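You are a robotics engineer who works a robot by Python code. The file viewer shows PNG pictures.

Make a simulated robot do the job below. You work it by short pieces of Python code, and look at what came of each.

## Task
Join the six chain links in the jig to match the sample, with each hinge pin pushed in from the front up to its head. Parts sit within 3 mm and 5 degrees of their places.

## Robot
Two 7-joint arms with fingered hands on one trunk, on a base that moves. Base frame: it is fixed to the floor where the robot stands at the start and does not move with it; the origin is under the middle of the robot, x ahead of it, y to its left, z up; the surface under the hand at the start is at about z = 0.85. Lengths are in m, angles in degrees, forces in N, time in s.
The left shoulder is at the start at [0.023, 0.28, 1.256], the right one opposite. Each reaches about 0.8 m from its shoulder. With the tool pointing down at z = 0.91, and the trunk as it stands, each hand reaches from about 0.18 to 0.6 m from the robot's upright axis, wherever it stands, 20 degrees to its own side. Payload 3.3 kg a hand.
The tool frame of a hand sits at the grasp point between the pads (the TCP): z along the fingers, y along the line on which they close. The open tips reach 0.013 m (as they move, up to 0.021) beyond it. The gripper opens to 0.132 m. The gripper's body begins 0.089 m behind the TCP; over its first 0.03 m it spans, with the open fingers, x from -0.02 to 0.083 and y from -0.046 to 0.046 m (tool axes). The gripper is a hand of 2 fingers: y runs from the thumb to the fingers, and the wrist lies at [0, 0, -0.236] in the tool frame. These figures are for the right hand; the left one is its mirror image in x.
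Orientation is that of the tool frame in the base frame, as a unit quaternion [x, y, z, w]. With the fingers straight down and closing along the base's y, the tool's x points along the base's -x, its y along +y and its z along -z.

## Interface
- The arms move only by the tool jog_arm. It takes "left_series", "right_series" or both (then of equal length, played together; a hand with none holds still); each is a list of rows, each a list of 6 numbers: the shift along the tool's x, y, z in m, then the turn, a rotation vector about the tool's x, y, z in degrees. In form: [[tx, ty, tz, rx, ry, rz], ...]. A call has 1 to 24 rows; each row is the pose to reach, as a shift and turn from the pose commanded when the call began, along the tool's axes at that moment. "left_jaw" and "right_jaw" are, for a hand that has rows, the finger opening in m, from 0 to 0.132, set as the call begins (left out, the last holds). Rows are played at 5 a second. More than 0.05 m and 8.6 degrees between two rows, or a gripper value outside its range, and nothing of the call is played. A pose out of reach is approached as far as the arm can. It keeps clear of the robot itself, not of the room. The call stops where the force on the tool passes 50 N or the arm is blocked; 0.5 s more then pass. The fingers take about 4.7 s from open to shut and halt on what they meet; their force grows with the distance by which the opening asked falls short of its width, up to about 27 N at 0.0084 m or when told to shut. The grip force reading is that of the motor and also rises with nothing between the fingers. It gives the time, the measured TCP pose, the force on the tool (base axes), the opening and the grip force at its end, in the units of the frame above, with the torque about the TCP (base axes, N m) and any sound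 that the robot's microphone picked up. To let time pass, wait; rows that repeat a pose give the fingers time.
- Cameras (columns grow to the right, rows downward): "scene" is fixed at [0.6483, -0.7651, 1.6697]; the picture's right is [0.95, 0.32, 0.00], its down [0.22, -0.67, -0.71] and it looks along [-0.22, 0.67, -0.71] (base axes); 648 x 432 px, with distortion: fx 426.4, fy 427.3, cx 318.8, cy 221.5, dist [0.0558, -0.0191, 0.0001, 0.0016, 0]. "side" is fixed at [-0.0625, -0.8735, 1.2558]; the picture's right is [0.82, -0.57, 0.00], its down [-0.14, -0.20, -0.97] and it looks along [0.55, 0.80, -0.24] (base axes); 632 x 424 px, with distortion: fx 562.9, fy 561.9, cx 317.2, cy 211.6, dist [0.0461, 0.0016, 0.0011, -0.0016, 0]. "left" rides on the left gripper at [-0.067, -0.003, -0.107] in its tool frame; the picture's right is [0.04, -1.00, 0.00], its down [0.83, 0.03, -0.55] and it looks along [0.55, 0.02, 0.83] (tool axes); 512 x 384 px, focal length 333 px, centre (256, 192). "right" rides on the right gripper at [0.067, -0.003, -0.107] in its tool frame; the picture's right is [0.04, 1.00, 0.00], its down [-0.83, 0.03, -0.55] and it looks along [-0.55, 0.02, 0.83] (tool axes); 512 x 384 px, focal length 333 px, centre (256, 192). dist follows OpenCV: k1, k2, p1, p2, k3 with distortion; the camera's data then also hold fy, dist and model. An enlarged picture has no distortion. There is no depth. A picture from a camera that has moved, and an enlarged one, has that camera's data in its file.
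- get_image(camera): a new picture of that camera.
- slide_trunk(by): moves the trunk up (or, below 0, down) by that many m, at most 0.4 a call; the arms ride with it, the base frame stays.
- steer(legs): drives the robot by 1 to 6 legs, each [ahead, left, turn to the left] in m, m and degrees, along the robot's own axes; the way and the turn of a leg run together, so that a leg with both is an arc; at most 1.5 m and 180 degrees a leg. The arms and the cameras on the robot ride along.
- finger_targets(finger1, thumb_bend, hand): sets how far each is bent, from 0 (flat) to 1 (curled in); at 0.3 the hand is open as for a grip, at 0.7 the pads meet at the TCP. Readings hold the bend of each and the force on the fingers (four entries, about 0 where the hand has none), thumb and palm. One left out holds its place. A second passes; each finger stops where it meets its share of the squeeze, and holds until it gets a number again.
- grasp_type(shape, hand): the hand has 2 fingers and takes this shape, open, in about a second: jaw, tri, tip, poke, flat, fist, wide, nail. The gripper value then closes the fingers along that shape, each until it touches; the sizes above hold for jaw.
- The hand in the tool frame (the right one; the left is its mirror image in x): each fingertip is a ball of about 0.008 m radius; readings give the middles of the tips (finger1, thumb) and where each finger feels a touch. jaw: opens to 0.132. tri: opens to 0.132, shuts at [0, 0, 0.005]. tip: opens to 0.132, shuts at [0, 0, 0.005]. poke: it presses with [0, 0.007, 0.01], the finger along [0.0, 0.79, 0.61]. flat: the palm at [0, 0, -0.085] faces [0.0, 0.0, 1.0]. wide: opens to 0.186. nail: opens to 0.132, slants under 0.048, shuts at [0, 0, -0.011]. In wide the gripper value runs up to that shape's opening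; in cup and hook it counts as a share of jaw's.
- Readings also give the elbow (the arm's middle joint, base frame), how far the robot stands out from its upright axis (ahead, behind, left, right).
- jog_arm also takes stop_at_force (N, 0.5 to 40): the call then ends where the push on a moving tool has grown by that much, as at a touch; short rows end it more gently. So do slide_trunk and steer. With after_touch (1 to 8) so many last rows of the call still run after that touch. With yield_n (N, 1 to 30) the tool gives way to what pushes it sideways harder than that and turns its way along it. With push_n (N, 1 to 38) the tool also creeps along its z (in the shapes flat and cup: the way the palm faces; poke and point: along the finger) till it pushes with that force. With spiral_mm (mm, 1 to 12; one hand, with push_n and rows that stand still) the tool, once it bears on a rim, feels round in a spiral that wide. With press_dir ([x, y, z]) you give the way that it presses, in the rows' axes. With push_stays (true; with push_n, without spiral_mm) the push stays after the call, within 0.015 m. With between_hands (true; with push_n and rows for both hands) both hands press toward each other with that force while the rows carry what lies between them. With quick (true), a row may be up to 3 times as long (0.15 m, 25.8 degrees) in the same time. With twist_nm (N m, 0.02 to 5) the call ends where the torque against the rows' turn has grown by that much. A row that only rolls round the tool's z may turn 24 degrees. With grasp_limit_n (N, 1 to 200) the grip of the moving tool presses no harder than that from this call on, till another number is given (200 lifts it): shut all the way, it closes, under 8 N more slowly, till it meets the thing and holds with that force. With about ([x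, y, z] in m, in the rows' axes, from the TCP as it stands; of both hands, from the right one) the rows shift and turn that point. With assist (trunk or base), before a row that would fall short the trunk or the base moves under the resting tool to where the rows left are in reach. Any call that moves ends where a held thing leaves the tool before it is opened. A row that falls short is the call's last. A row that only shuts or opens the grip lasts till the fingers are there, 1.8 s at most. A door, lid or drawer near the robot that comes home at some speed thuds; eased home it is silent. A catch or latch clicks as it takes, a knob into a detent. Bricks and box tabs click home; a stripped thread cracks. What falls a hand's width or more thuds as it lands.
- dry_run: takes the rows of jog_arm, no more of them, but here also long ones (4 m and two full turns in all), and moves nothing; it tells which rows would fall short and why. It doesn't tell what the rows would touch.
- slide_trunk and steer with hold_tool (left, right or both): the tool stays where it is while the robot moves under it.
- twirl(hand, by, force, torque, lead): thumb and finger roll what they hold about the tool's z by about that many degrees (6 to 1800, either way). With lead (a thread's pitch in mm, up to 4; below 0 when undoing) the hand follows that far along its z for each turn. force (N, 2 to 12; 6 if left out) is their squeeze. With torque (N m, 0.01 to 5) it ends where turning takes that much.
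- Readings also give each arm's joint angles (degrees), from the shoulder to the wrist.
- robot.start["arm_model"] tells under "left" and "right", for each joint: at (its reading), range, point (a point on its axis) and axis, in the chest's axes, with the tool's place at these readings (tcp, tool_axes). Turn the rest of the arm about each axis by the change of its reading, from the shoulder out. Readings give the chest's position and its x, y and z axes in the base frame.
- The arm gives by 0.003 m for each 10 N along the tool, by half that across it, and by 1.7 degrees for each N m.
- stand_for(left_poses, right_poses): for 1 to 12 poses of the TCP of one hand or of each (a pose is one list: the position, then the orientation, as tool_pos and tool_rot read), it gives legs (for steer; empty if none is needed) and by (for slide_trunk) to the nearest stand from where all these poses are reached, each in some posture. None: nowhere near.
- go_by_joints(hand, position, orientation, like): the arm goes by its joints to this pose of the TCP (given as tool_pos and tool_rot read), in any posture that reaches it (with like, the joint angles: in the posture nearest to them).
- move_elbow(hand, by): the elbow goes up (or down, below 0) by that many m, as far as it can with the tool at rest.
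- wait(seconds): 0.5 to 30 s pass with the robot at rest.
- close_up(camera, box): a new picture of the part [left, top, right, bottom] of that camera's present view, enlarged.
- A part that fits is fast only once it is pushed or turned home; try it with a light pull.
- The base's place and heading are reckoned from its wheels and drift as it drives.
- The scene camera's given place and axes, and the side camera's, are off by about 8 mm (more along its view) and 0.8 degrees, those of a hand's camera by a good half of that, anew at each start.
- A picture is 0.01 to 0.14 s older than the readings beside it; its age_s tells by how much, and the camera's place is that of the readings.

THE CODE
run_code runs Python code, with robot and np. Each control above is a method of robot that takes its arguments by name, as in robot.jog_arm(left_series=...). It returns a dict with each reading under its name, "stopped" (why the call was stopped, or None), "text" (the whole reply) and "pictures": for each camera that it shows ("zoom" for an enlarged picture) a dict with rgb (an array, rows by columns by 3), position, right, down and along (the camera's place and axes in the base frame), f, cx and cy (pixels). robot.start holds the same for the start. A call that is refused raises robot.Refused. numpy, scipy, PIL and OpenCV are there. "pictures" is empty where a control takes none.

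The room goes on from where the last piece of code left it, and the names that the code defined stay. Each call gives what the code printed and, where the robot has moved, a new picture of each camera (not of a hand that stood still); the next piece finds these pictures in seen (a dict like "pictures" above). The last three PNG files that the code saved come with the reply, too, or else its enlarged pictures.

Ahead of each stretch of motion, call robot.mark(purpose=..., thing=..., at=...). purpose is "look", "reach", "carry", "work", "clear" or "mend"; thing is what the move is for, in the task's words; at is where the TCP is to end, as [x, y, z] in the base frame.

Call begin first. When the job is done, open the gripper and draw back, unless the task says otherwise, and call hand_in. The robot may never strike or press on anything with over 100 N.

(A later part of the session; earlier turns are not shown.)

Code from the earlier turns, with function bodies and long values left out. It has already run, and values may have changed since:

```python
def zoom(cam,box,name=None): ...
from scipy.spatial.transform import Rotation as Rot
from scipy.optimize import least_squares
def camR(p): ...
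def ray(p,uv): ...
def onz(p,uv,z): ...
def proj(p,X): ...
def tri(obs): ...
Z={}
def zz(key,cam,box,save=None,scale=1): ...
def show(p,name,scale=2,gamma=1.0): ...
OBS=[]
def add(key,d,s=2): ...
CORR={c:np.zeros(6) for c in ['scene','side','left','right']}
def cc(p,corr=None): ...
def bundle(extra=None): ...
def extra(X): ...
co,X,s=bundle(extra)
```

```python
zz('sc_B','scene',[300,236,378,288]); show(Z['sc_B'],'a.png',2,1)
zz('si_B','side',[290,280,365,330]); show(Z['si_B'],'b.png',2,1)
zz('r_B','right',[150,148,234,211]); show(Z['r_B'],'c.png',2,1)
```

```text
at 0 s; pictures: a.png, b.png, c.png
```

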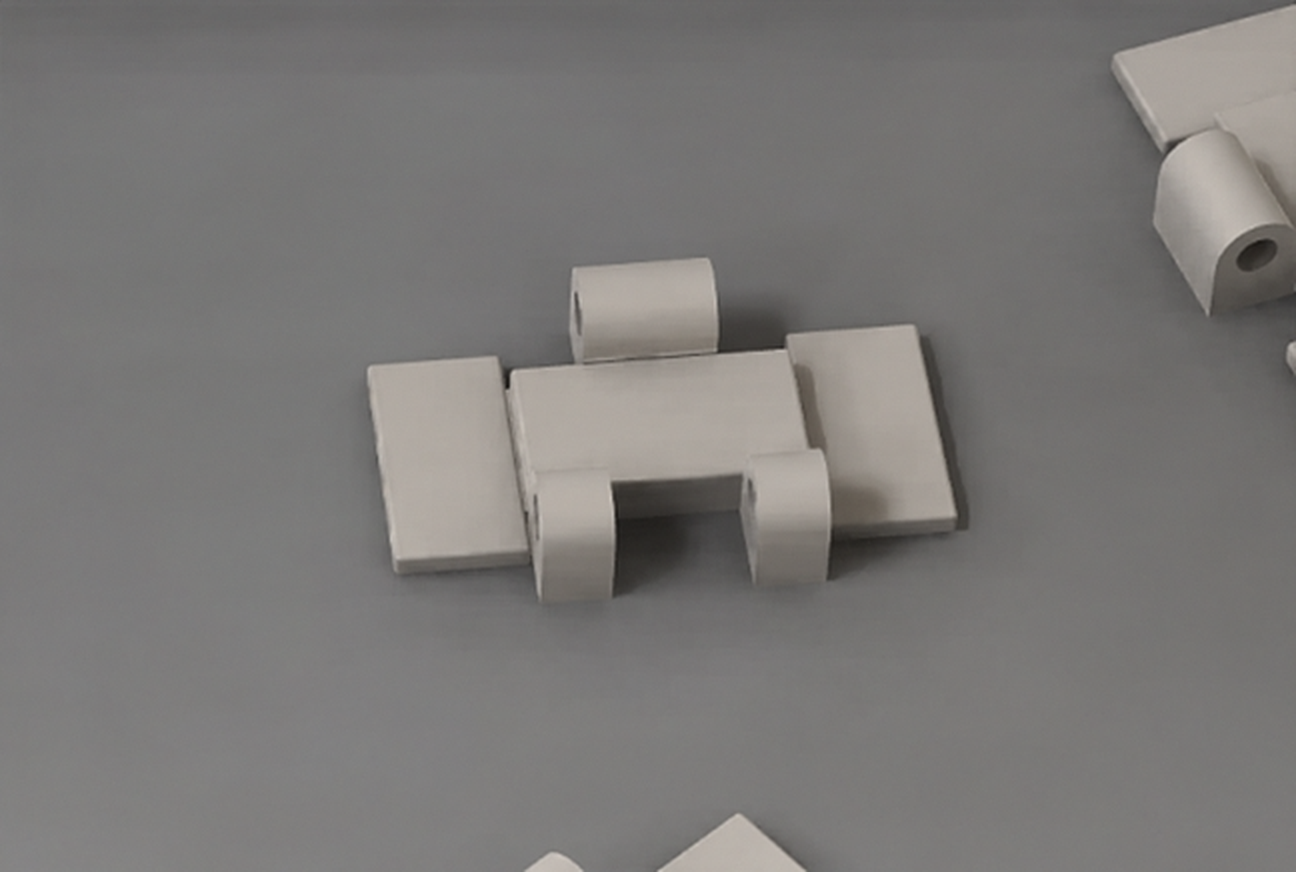

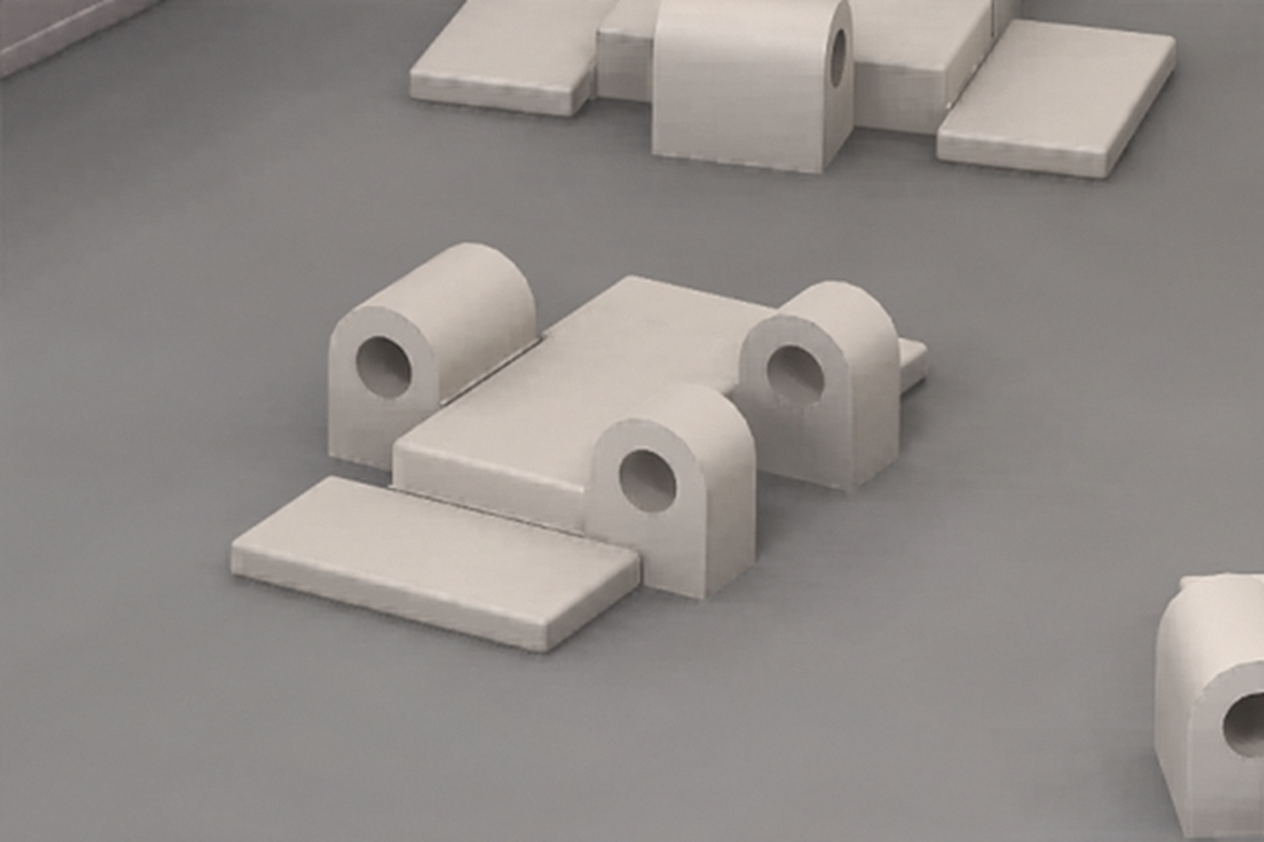

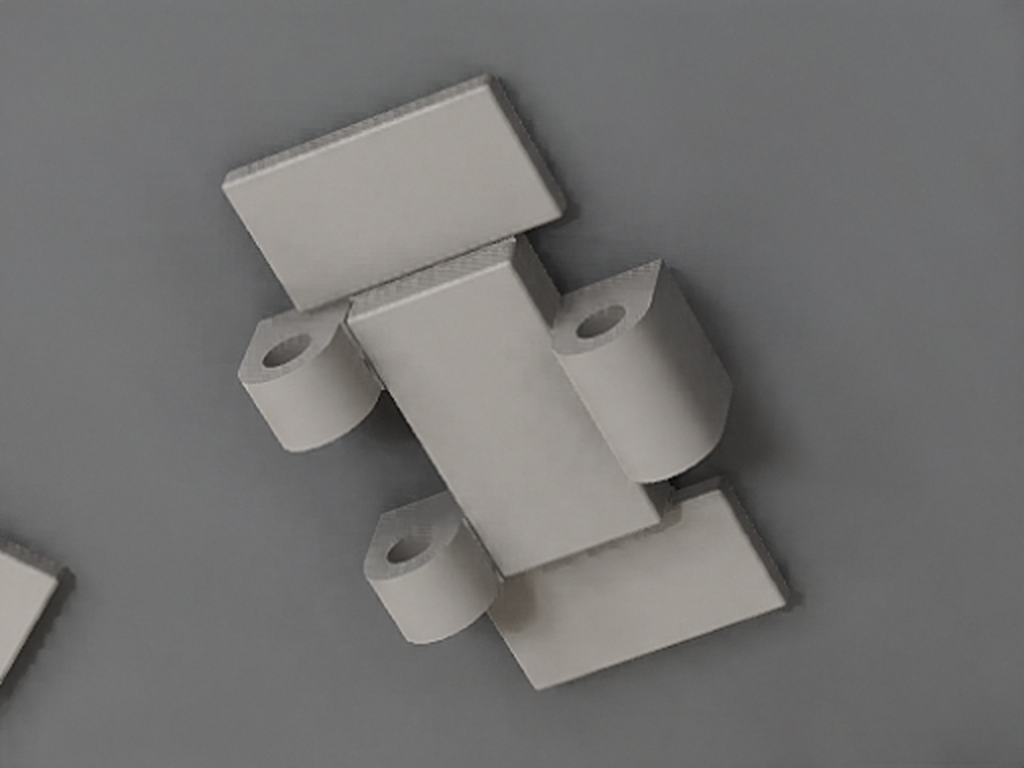

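```python
zz('sc_Y','scene',[358,353,436,405]); show(Z['sc_Y'],'a.png',2,1)
zz('si_C','side',[340,298,415,348]); show(Z['si_C'],'b.png',2,1)
zz('r_A','right',[324,128,408,191]); show(Z['r_A'],'c.png',2,0.8)
```

```text
at 0 s; pictures: a.png, b.png, c.png
```

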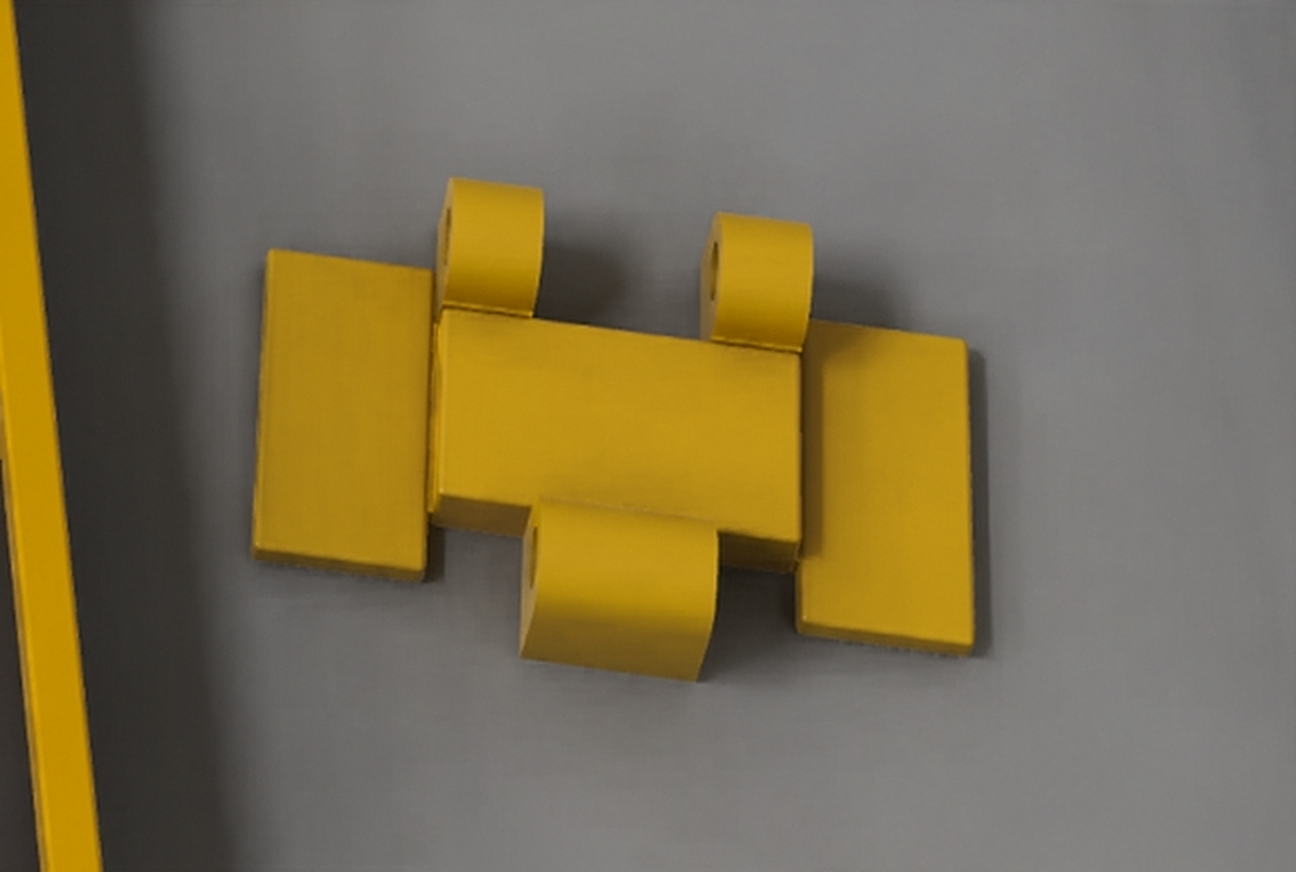

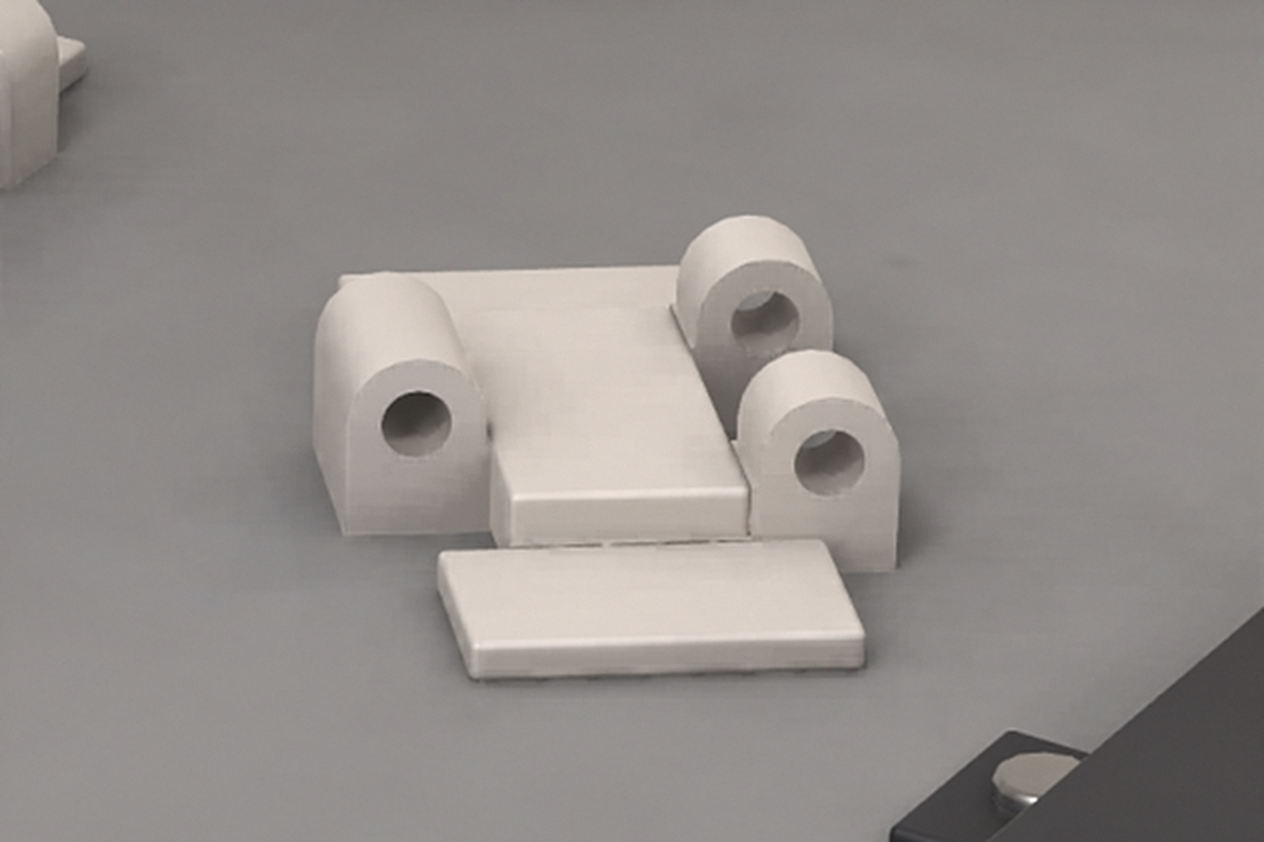

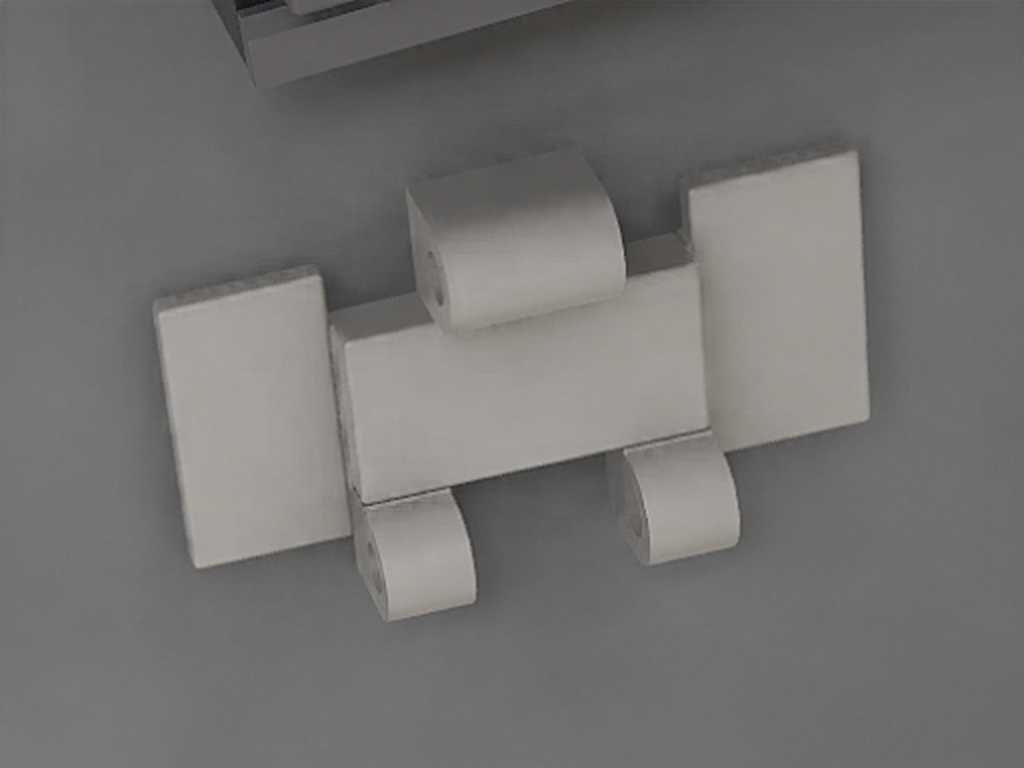

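```python
LOBS=[]
def ladd(link,key,lst,s=2):
    for e,uv in lst: LOBS.append((link,key,e,(np.array(uv,float)+0.5)/s-0.5))
ladd('B','sc_B',[('W,-P,t',(367,367)),('W,P,t',(394,560)),('-W,-P,t',(916,324)),('-W,P,t',(955,517)),('wb,-lb,hb',(513,371)),('-wb,-lb,hb',(787,349)),('wb,ph+r,0',(541,602)),('ki,ph+r,0',(612,597)),('-ki,ph+r,0',(755,585)),('-wb,ph+r,0',(827,580))])
ladd('B','si_B',[('W,-P,t',(231,543)),('W,P,t',(546,622)),('W,P,0',(546,654)),('W,-P,0',(231,574)),('wb,-P,t',(331,475)),('wb,P,t',(640,551)),('wb,-lb,hb',(394,442)),('-wb,-lb,hb',(630,275)),('kc,-ph,zh',(384,367)),('wb,ph,zh',(648,480)),('-ki,ph,zh',(795,375)),('kc,-ph-r,0',(329,456)),('wb,ph+r,0',(706,599)),('ki,ph+r,0',(756,560)),('-ki,ph+r,0',(853,491)),('-wb,ph+r,0',(899,455))])
ladd('B','r_B',[('W,P,t',(222,187)),('W,-P,t',(489,82)),('wb,-P,t',(563,217)),('-W,-P,t',(786,604)),('-W,P,t',(539,690)),('wb,lb,hb',(348,320)),('wb,-lb,hb',(511,260)),('-wb,-lb,hb',(660,523)),('-wb,lb,hb',(503,577)),('kc,-ph,zh',(601,323)),('wb,ph,zh',(286,351)),('-ki,ph,zh',(410,547))])
ladd('C','si_C',[('W,-P,t',(472,645)),('W,P,t',(865,632)),('W,-P,0',(472,680)),('W,P,0',(865,667)),('wb,-P,t',(438,552)),('wb,P,t',(826,540)),('wb,-lb,hb',(513,496)),('wb,lb,hb',(747,487)),('kc,-ph,zh',(417,424)),('wb,ph,zh',(829,462)),('-ki,ph,zh',(764,320)),('kc,-ph-r,0',(345,534)),('wb,ph+r,0',(897,570))])
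ladd('Y','sc_Y',[('-W,P,t',(268,249)),('W,P,t',(966,340)),('W,-P,t',(974,645)),('-W,-P,t',(254,549)),('-wb,lb,hb',(441,310)),('wb,lb,hb',(801,353)),('wb,-lb,hb',(799,541)),('-wb,-lb,hb',(440,495)),('-kc,-ph-r,0',(520,657)),('kc,-ph-r,0',(699,681))])
ladd('A','r_A',[('W,-P,t',(158,311)),('W,P,t',(196,570)),('-W,P,t',(870,418)),('-W,-P,t',(858,151)),('wb,-lb,hb',(346,342)),('wb,lb,hb',(364,503)),('-wb,lb,hb',(708,428)),('-wb,-lb,hb',(697,262))])
ladd('A','sc_rack',[('W,-P,t',(749,319)),('W,P,t',(907,321)),('-W,-P,t',(743,94)),('-W,P,t',(893,97)),('kc,-ph,zh',(746,204)),('wb,ph,zh',(908,237)),('-ki,ph,zh',(903,152))])
LP=dict(W=.042,P=.019,t=.004,wb=.021,lb=.012,hb=.01,kc=.01,ki=.0105,r=.007,zh=.012,ph=.019)
ZT=0.8519
LK={'A':[.44,.16,-70],'B':[.47,-.13,-155],'C':[.5,-.25,-120],'Y':[.68,-.4,10]}
def Rz(a): return Rot.from_euler('z',a,degrees=True).as_matrix()
def fitlinks():
    ks=list(LP); ls=list(LK); P={k:cc(Z[k]) for k in {o[1] for o in LOBS}}
    def f(x):
        lp=dict(zip(ks,x)); r=[]
        for l,k,e,uv in LOBS:
            q=x[len(ks)+3*ls.index(l):][:3]
            Xw=Rz(q[2])@np.array(eval(e,{},lp))+[q[0],q[1],ZT]
            r+=list(proj(P[k],Xw)[0]-uv)
        return np.array(r)
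    s=least_squares(f,np.r_[[LP[k] for k in ks],np.ravel([LK[l] for l in ls])],x_scale='jac')
    LP.update(zip(ks,s.x))
    for i,l in enumerate(ls): LK[l]=s.x[len(ks)+3*i:][:3]
    return s
s=fitlinks()
print({k:round(v*1000,2) for k,v in LP.items()}); print(LK, np.sqrt(np.mean(s.fun**2)))
zz('sc_D','scene',[341,222,419,274]); show(Z['sc_D'],'a.png',2,1)
zz('sc_C','scene',[298,273,376,325]); show(Z['sc_C'],'b.png',2,1)
zz('sc_E','scene',[360,98,438,150]); show(Z['sc_E'],'c.png',2,0.8)
```

```text
{'W': np.float64(41.52), 'P': np.float64(18.69), 't': np.float64(3.11), 'wb': np.float64(21.18), 'lb': np.float64(11.23), 'hb': np.float64(8.87), 'kc': np.float64(10.39), 'ki': np.float64(10.51), 'r': np.float64(6.89), 'zh': np.float64(11.15), 'ph': np.float64(19.04)}
{'A': array([  0.4377,   0.1525, -72.7833]), 'B': array([   0.4888,   -0.1109, -155.9438]), 'C': array([   0.513 ,   -0.2184, -120.4242]), 'Y': array([ 0.6749, -0.3604, 10.8947])} 2.016033383914639
at 0 s; pictures: a.png, b.png, c.png
```

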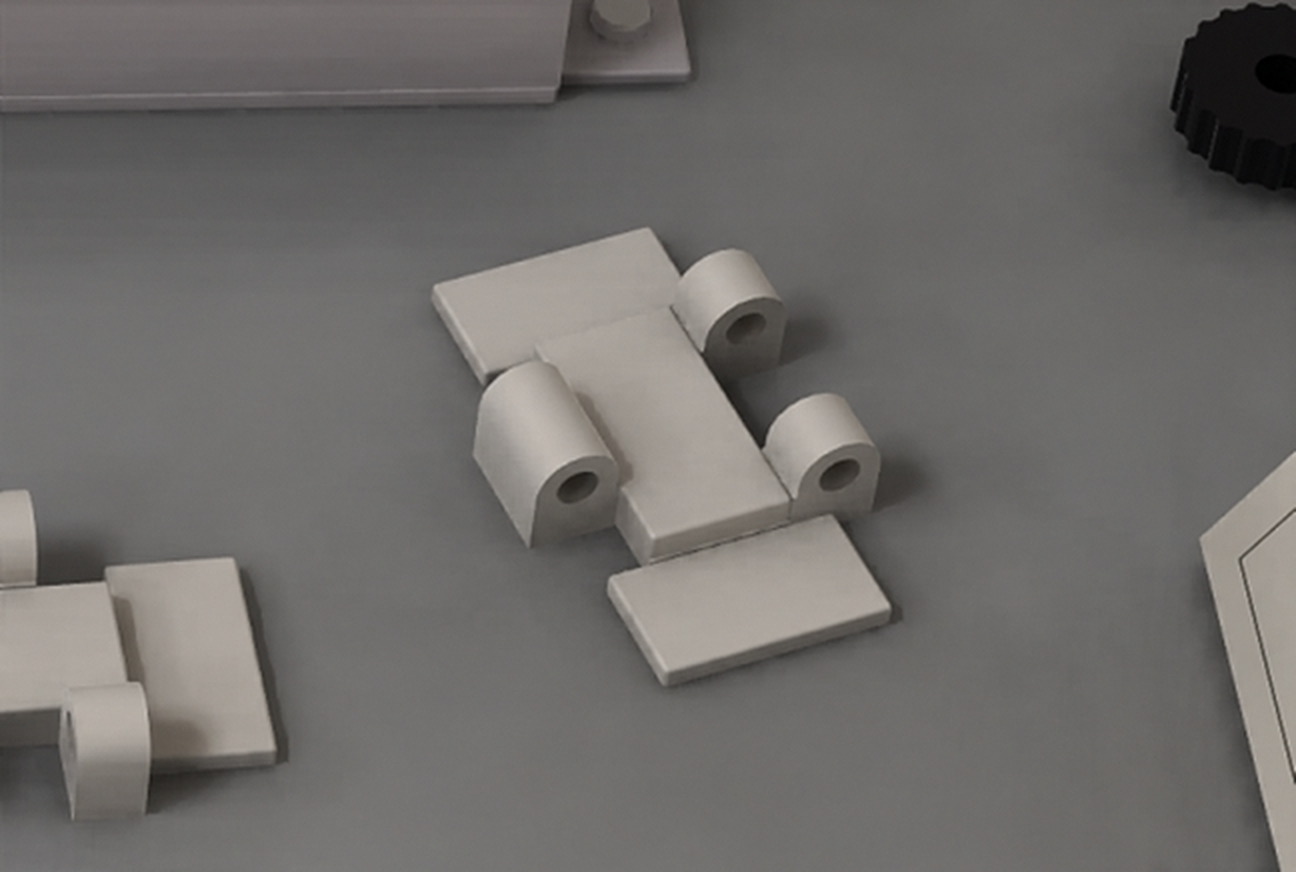

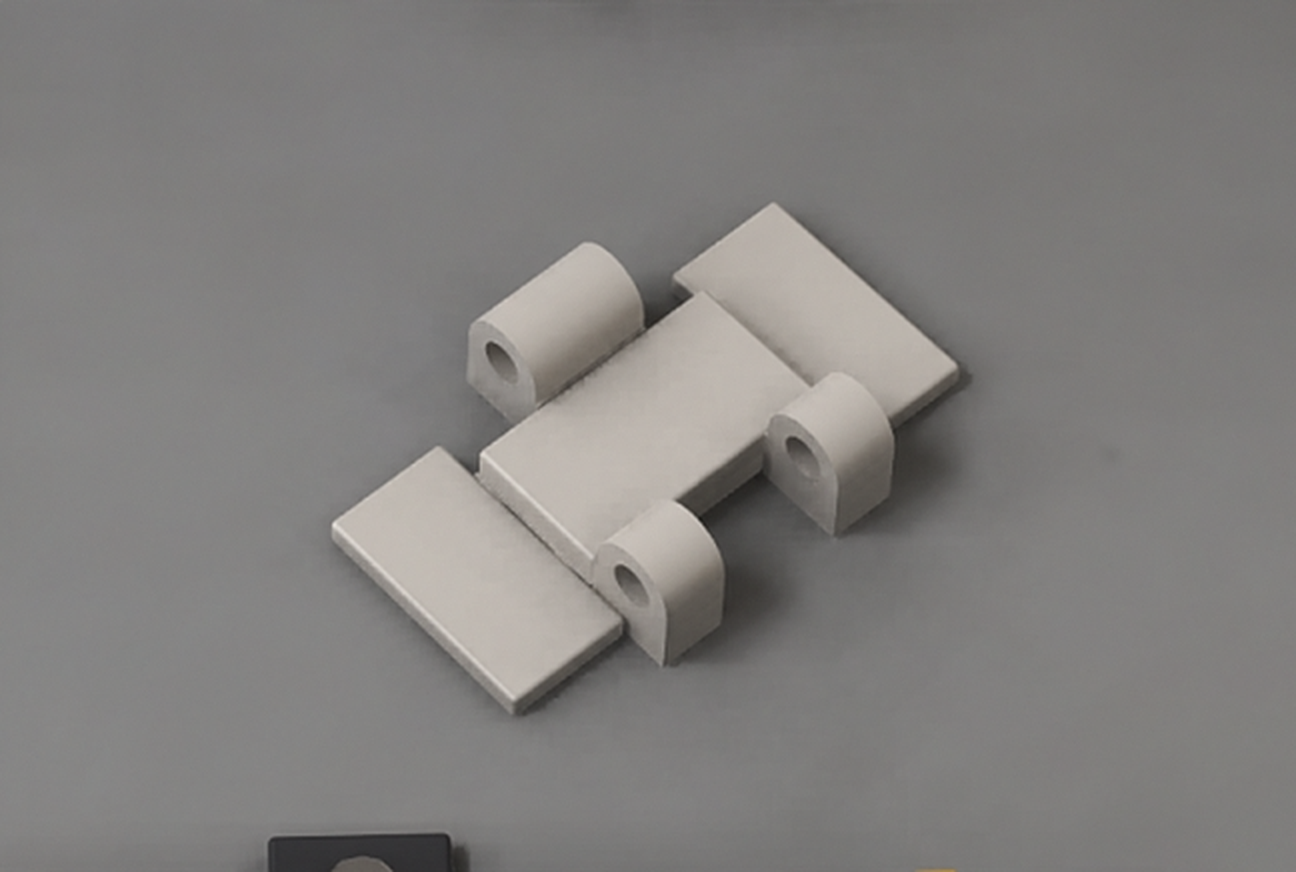

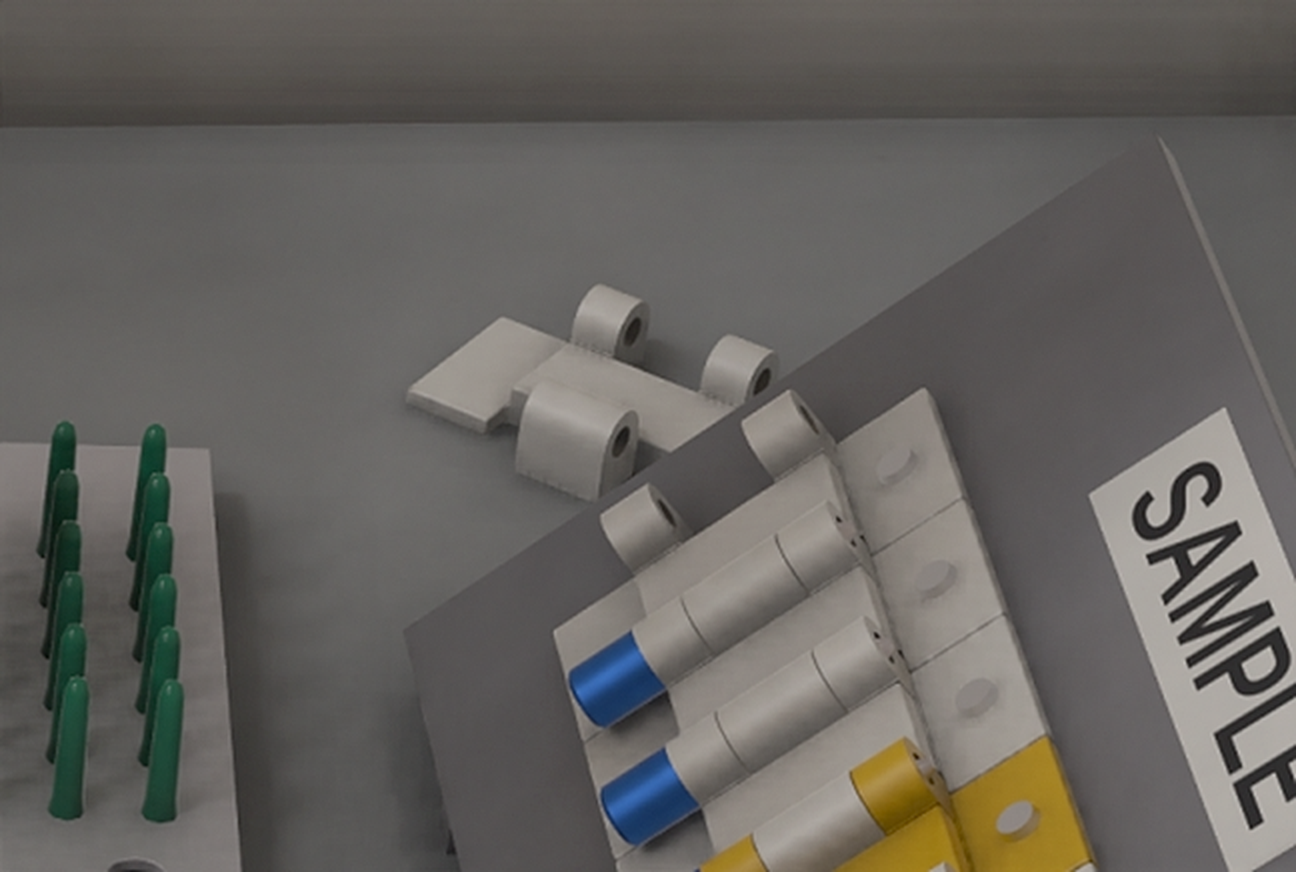

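```python
ladd('D','sc_D',[('-W,-P,t',(433,286)),('-W,P,t',(649,227)),('W,P,t',(890,608)),('W,-P,t',(666,673)),('wb,-P,t',(609,578)),('wb,-lb,hb',(652,541)),('kc,-ph,zh',(577,486)),('wb,ph,zh',(839,474)),('-ki,ph,zh',(746,328)),('kc,-ph-r,0',(530,547))])
ladd('D','si_B',[('-W,-P,t',(411,70)),('W,-P,t',(1107,150)),('W,P,t',(1176,38)),('wb,-P,t',(937,132)),('kc,-ph-r,0',(822,172)),('-kc,-ph-r,0',(653,155))])
ladd('C','sc_C',[('W,-P,t',(332,524)),('W,P,t',(514,701)),('-W,-P,t',(774,202)),('-W,P,t',(959,367)),('wb,-P,t',(438,446)),('kc,-ph,zh',(502,362)),('wb,ph,zh',(631,586)),('-ki,ph,zh',(802,458)),('wb,ph+r,0',(664,667))])
ladd('E','sc_E',[('-W,-P,t',(407,391)),('-W,P,t',(502,317)),('-wb,-P,t',(486,420)),('kc,-ph,zh',(621,441)),('-ki,ph,zh',(633,331)),('wb,ph,zh',(763,381)),('kc,-ph-r,0',(597,501)),('-kc,-ph-r,0',(515,470))])
LK['D']=[.58,-.03,-50]; LK['E']=[.48,.57,-15]
s=fitlinks()
print({k:round(v*1000,2) for k,v in LP.items()}); print(LK, np.sqrt(np.mean(s.fun**2)))
zz('si_hand','side',[120,30,285,140]); show(Z['si_hand'],'a.png',2,0.6)
zz('r_f','right',[390,160,512,252]); show(Z['r_f'],'b.png',2,0.5)
zz('sc_hand','scene',[190,10,380,136]); show(Z['sc_hand'],'c.png',2,0.6)
```

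```text
{'W': np.float64(41.5), 'P': np.float64(18.65), 't': np.float64(2.94), 'wb': np.float64(21.23), 'lb': np.float64(11.26), 'hb': np.float64(8.7), 'kc': np.float64(10.23), 'ki': np.float64(10.51), 'r': np.float64(6.95), 'zh': np.float64(10.99), 'ph': np.float64(19.09)}
{'A': array([  0.4377,   0.1525, -72.782 ]), 'B': array([   0.4888,   -0.1109, -155.947 ]), 'C': array([   0.5136,   -0.2181, -120.5952]), 'Y': array([ 0.6749, -0.3603, 10.8871]), 'D': array([  0.5736,  -0.034 , -51.5833]), 'E': array([  0.4997,   0.5622, -20.1893])} 1.839702098197716
at 0 s; pictures: a.png, b.png, c.png
```

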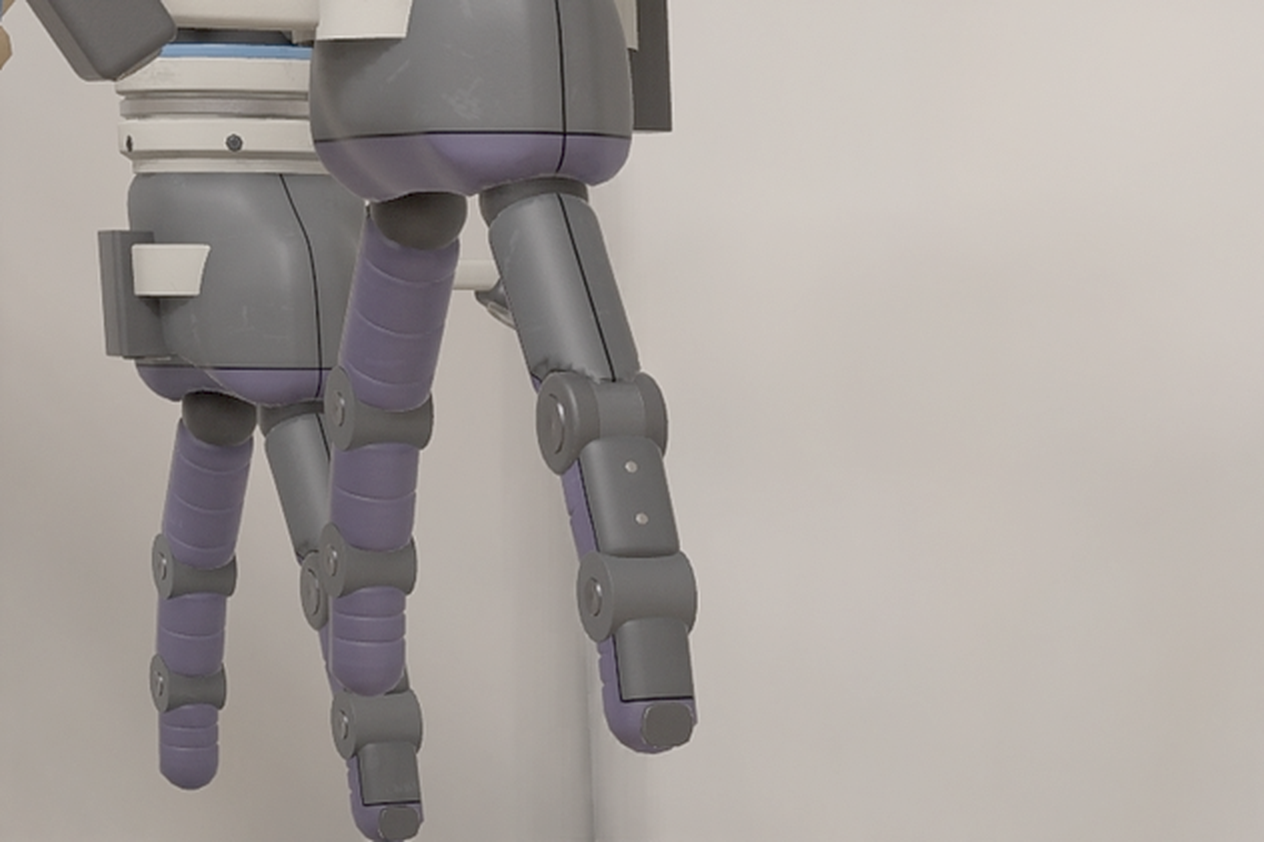

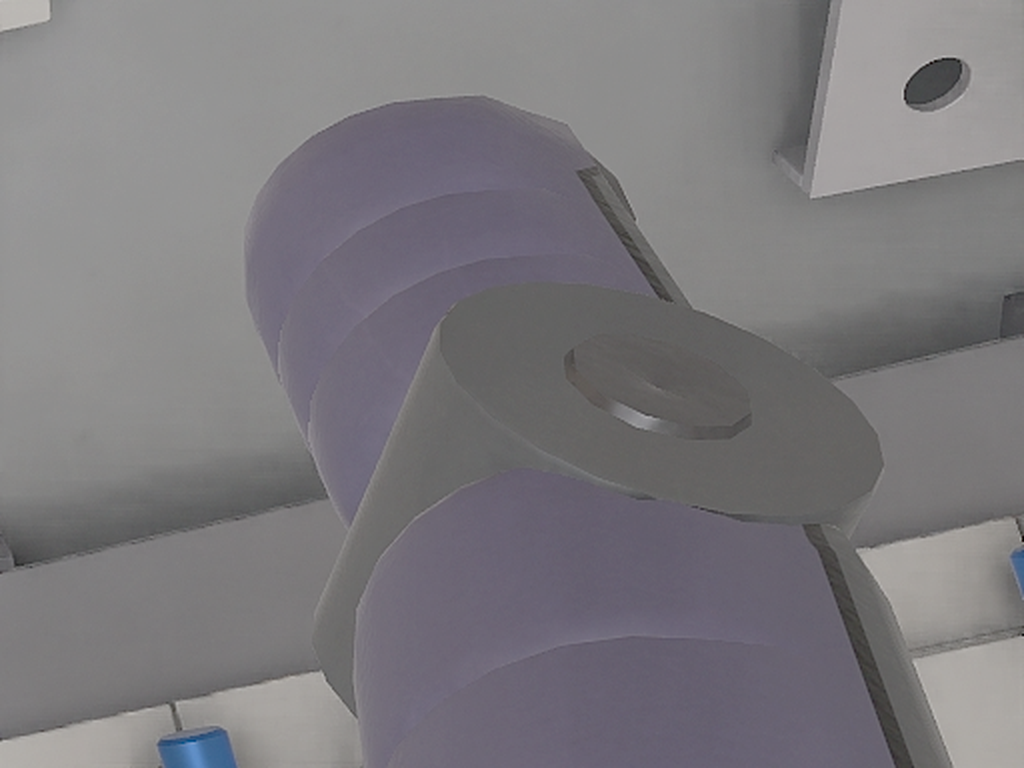

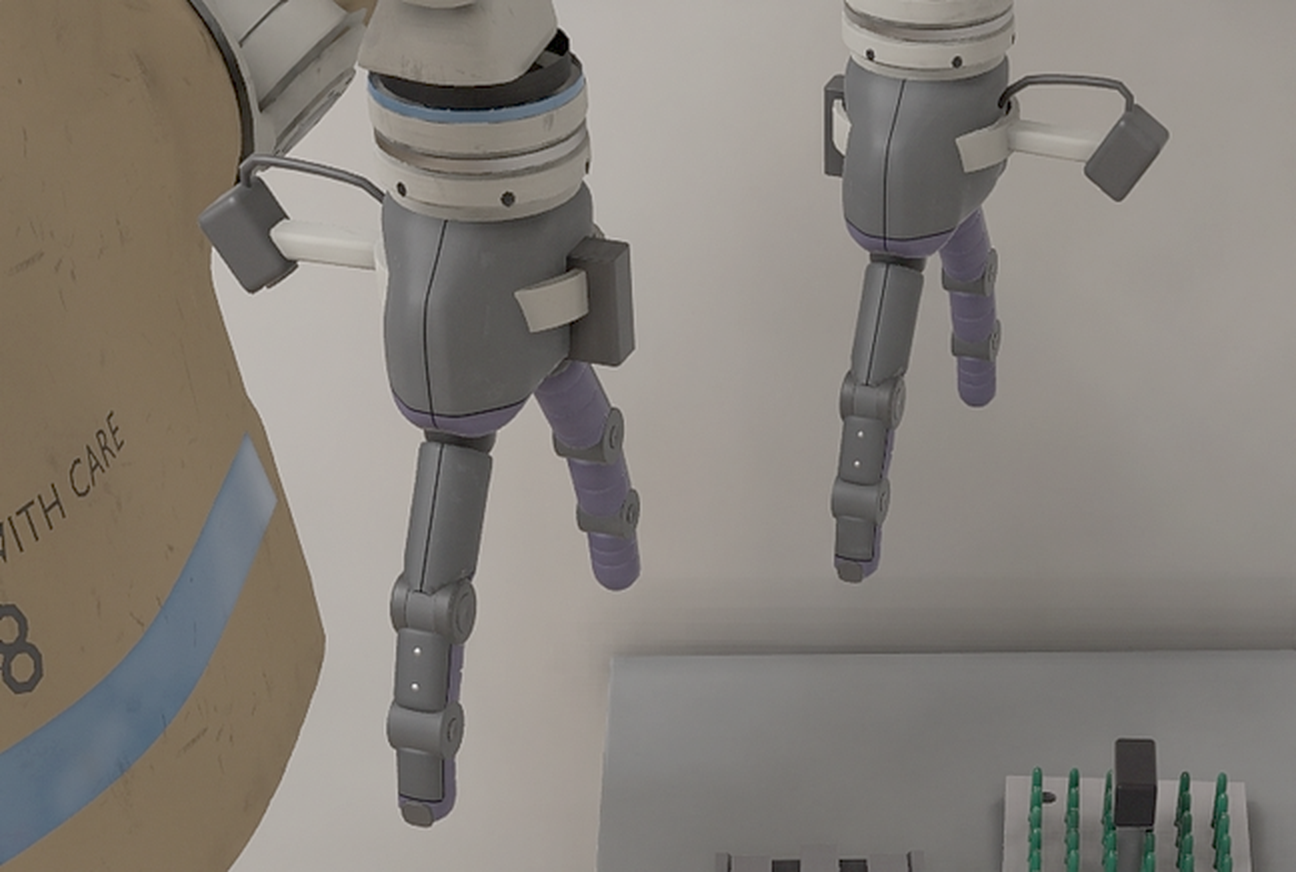

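```python
S=robot.start
def pose(r,h): return np.array(r[h+'_tool_pos']),Rot.from_quat(r[h+'_tool_rot']).as_matrix()
TIP={}
for h in('left','right'):
    p,R=pose(S,h)
    for n,t in zip(('f','t'),S[h+'_fingertips']): TIP[h[0]+n]=p+R@np.array(t)
add('si_hand',dict(rf=(369,658),rt=(649,708),lf=(189,760),lt=(387,808)))
add('sc_hand',dict(rf=(616,566),rt=(427,799),lf=(977,388),lt=(858,561)))
for n in TIP: print(n,TIP[n],tri([(cc(Z[k]),uv) for k,m,uv in OBS if m==n]))
# link points seen twice
from collections import defaultdict
dd=defaultdict(list)
for l,k,e,uv in LOBS: dd[l+':'+e].append((k,uv))
for n,v in dd.items():
    if len(v)>1:
        for k,uv in v: OBS.append((k,n,uv))
def extra2(X):
    r=extra(X)
    for n in TIP: r+=list((X[n]-TIP[n])/0.001)
    zs=np.array([X[n][2] for n in X if n.endswith(',t')]); r+=list((zs-zs.mean())/0.0003)
    zs=np.array([X[n][2] for n in X if n.endswith(',zh')]); r+=list((zs-zs.mean())/0.0002)
    zs=np.array([X[n][2] for n in X if n.endswith(',0')]); r+=list((zs-X['JFR'][2])/0.0002)
    return r
co,X,s=bundle(extra2)
for c in co: print(c,co[c][:3]*1000,np.degrees(co[c][3:]))
CORR.update(co)
for n in TIP: print(n,X[n]-TIP[n])
print(np.sqrt(np.mean(s.fun**2)))
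d=X['LFic']+X['LBic']-X['RFic']-X['RBic']; TH=np.degrees(np.arctan2(d[1],d[0]))-90; print(TH)
RT=Rz(TH)
for n in X:
    if ':' not in n: print(n,RT.T@X[n])
ZT=X['JFR'][2]
s=fitlinks(); print({k:round(v*1000,2) for k,v in LP.items()}); print(LK, np.sqrt(np.mean(s.fun**2)))
```

```text
lf [0.328  0.3198 1.137 ] (array([0.3298, 0.3214, 1.1392]), array([0.0004, 0.0004]))
lt [0.3275 0.1709 1.1375] (array([0.3299, 0.1711, 1.1395]), array([0.0012, 0.0012]))
rf [0.2832 0.0557 1.1845] (array([0.2841, 0.0555, 1.1866]), array([0.0002, 0.0002]))
rt [ 0.2825 -0.0923  1.1837] (array([ 0.2837, -0.0939,  1.1865]), array([0.001, 0.001]))
scene [-1.1862  5.3308  3.5479] [ 0.2741  0.2084 -0.4302]
side [ 0.2197 -6.4191 12.47  ] [ 0.0514  0.016  -0.3099]
left [-0.0112 -1.5151  3.7785] [0.1226 0.3908 0.0629]
right [ 3.5365 -4.6585 -2.8346] [-0.1167 -0.289  -0.0207]
lf [-0.0001  0.0004 -0.    ]
lt [ 0.0006 -0.      0.    ]
rf [-0.0002 -0.0001 -0.0002]
rt [ 0.0002 -0.0007  0.0007]
1.1533043221320225
20.282081240328253
JBR [ 0.4047 -0.0341  0.8506]
JFR [ 0.3052 -0.0347  0.8504]
LBic [0.3779 0.2225 0.8779]
LBir [0.3965 0.2227 0.8779]
LBoc [0.378  0.2458 0.8779]
LBor [0.3967 0.2457 0.8779]
LCib [0.3635 0.2188 0.8836]
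LCif [0.3459 0.2187 0.8836]
LCob [0.3636 0.2459 0.8833]
LCof [0.346  0.2457 0.8836]
LFic [0.3317 0.2226 0.8777]
LFir [0.3129 0.2228 0.8778]
LFoc [0.3316 0.2458 0.8776]
LFor [0.313  0.2458 0.8776]
RBic [ 0.3779 -0.0069  0.878 ]
RBir [ 0.3967 -0.0068  0.8779]
RBoc [ 0.3778 -0.03    0.8778]
RBor [ 0.3965 -0.0301  0.8779]
RFic [ 0.3316 -0.0067  0.8779]
RFir [ 0.313  -0.0067  0.8779]
RFoc [ 0.3316 -0.03    0.878 ]
RFor [ 0.3127 -0.0299  0.8778]
boltR [ 0.3549 -0.0473  0.8571]
kBL [ 0.5194 -0.122   0.8844]
kBR [ 0.5193 -0.1531  0.8843]
kBRb [ 0.5197 -0.1523  0.8506]
kFL [ 0.3098 -0.1212  0.8842]
kFR [ 0.3099 -0.1531  0.8842]
kFRb [ 0.3097 -0.1531  0.8508]
lf [0.4186 0.1866 1.1369]
lt [0.367  0.0465 1.1376]
p1 [ 0.3246 -0.1373  0.9133]
p2 [ 0.3694 -0.1373  0.9132]
p3 [ 0.4143 -0.1373  0.9132]
p4 [ 0.4588 -0.1388  0.9133]
p5 [ 0.504  -0.1372  0.9132]
rbolt [ 0.2977 -0.1374  0.8559]
rf [ 0.2847 -0.046   1.1842]
rt [ 0.2329 -0.1852  1.1844]
{'W': np.float64(41.31), 'P': np.float64(18.58), 't': np.float64(3.65), 'wb': np.float64(21.2), 'lb': np.float64(11.26), 'hb': np.float64(9.41), 'kc': np.float64(10.16), 'ki': np.float64(10.36), 'r': np.float64(6.57), 'zh': np.float64(11.7), 'ph': np.float64(19.03)}
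{'A': array([  0.4363,   0.1521, -72.727 ]), 'B': array([   0.4875,   -0.1099, -155.8128]), 'C': array([   0.5125,   -0.2161, -120.3179]), 'Y': array([ 0.6733, -0.3574, 11.0245]), 'D': array([  0.5719,  -0.0325, -51.4727]), 'E': array([  0.4976,   0.5601, -20.0636])} 1.6927693566655164
at 0 s; pictures: none, as the robot has not moved
```

```python
AM=S['arm_model']
def rodr(a,t):
    K=np.array([[0,-a[2],a[1]],[a[2],0,-a[0]],[-a[1],a[0],0]]); return np.eye(3)+np.sin(t)*K+(1-np.cos(t))*K@K
AX={h:[np.array(a)/np.linalg.norm(a) for a in AM[h]['axis']] for h in AM}
def fk(h,q,full=False):
    m=AM[h]; R=np.eye(3); t=np.zeros(3); pts=[];axs=[]
    for i in range(7):
        p=np.array(m['point'][i]); pts.append(R@p+t); axs.append(R@AX[h][i])
        Ri=rodr(AX[h][i],np.radians(q[i]-m['at'][i])); t=t+R@(p-Ri@p); R=R@Ri
    P=R@np.array(m['tcp'])+t; Rt=R@np.array(m['tool_axes']).T
    return (P,Rt,np.array(pts),np.array(axs)) if full else (P,Rt)
CH=np.array(S['chest axes']).T; CP=np.array(S['chest position'])
for h in AM:
    P,Rt,pts,axs=fk(h,S[h+'_joint angles'],True); print(CH@P+CP,(CH@Rt).round(3),CH@pts[3]+CP)
    P,Rt,pts,axs=fk(h,np.zeros(7),True); print(P,Rt,pts,axs,sep='\n')
sc=dict(S['pictures']['scene']); sc['cam']='scene'; si=dict(S['pictures']['side']); si['cam']='side'
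Z['sc0']=sc;Z['si0']=si
show(sc,'a.png',2,0.7); show(si,'b.png',2,0.7)
zz('si_far','side',[110,165,335,262]); show(Z['si_far'],'c.png',2,0.7)
```

```text
[0.3256 0.2435 1.1442] [[-1.    -0.001  0.002]
 [-0.001  1.    -0.   ]
 [-0.002 -0.    -1.   ]] [0.207  0.42   1.4357]
[ 0.0185  0.2795 -0.795 ]
[[-0.      1.      0.003 ]
 [ 1.     -0.      0.0011]
 [ 0.0011  0.0031 -1.    ]]
[[ 0.016   0.2126  0.0012]
 [ 0.016   0.2787  0.0013]
 [ 0.0162  0.2788 -0.086 ]
 [ 0.0452  0.279  -0.2898]
 [ 0.0175  0.2793 -0.4879]
 [ 0.0177  0.2794 -0.5587]
 [ 0.0179  0.2794 -0.6137]]
[[ 0.     -1.     -0.0012]
 [ 1.     -0.0001  0.0031]
 [-0.003  -0.0012  1.    ]
 [-0.0001 -1.     -0.0012]
 [ 1.     -0.0001  0.0031]
 [-0.0001 -1.     -0.0011]
 [-0.003  -0.0011  1.    ]]
[ 0.2799 -0.0204  1.1914] [[-1.    -0.     0.003]
 [-0.     1.     0.001]
 [-0.003  0.001 -1.   ]] [ 0.2165 -0.2266  1.4693]
[ 0.0186 -0.2808 -0.7958]
[[ 0.      1.      0.0031]
 [ 1.     -0.      0.0013]
 [ 0.0013  0.0031 -1.    ]]
[[ 0.016  -0.2157  0.0007]
 [ 0.0159 -0.2818  0.0006]
 [ 0.0162 -0.2817 -0.0867]
 [ 0.0452 -0.2814 -0.2905]
 [ 0.0176 -0.2811 -0.4886]
 [ 0.0178 -0.281  -0.5594]
 [ 0.018  -0.2809 -0.6143]]
[[ 0.     -1.     -0.0012]
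 [-1.      0.     -0.0032]
 [ 0.0031  0.0013 -1.    ]
 [-0.0001 -1.     -0.0013]
 [-1.      0.0001 -0.0031]
 [-0.0001 -1.     -0.0014]
 [ 0.0031  0.0013 -1.    ]]
at 0 s; pictures: a.png, b.png, c.png
```

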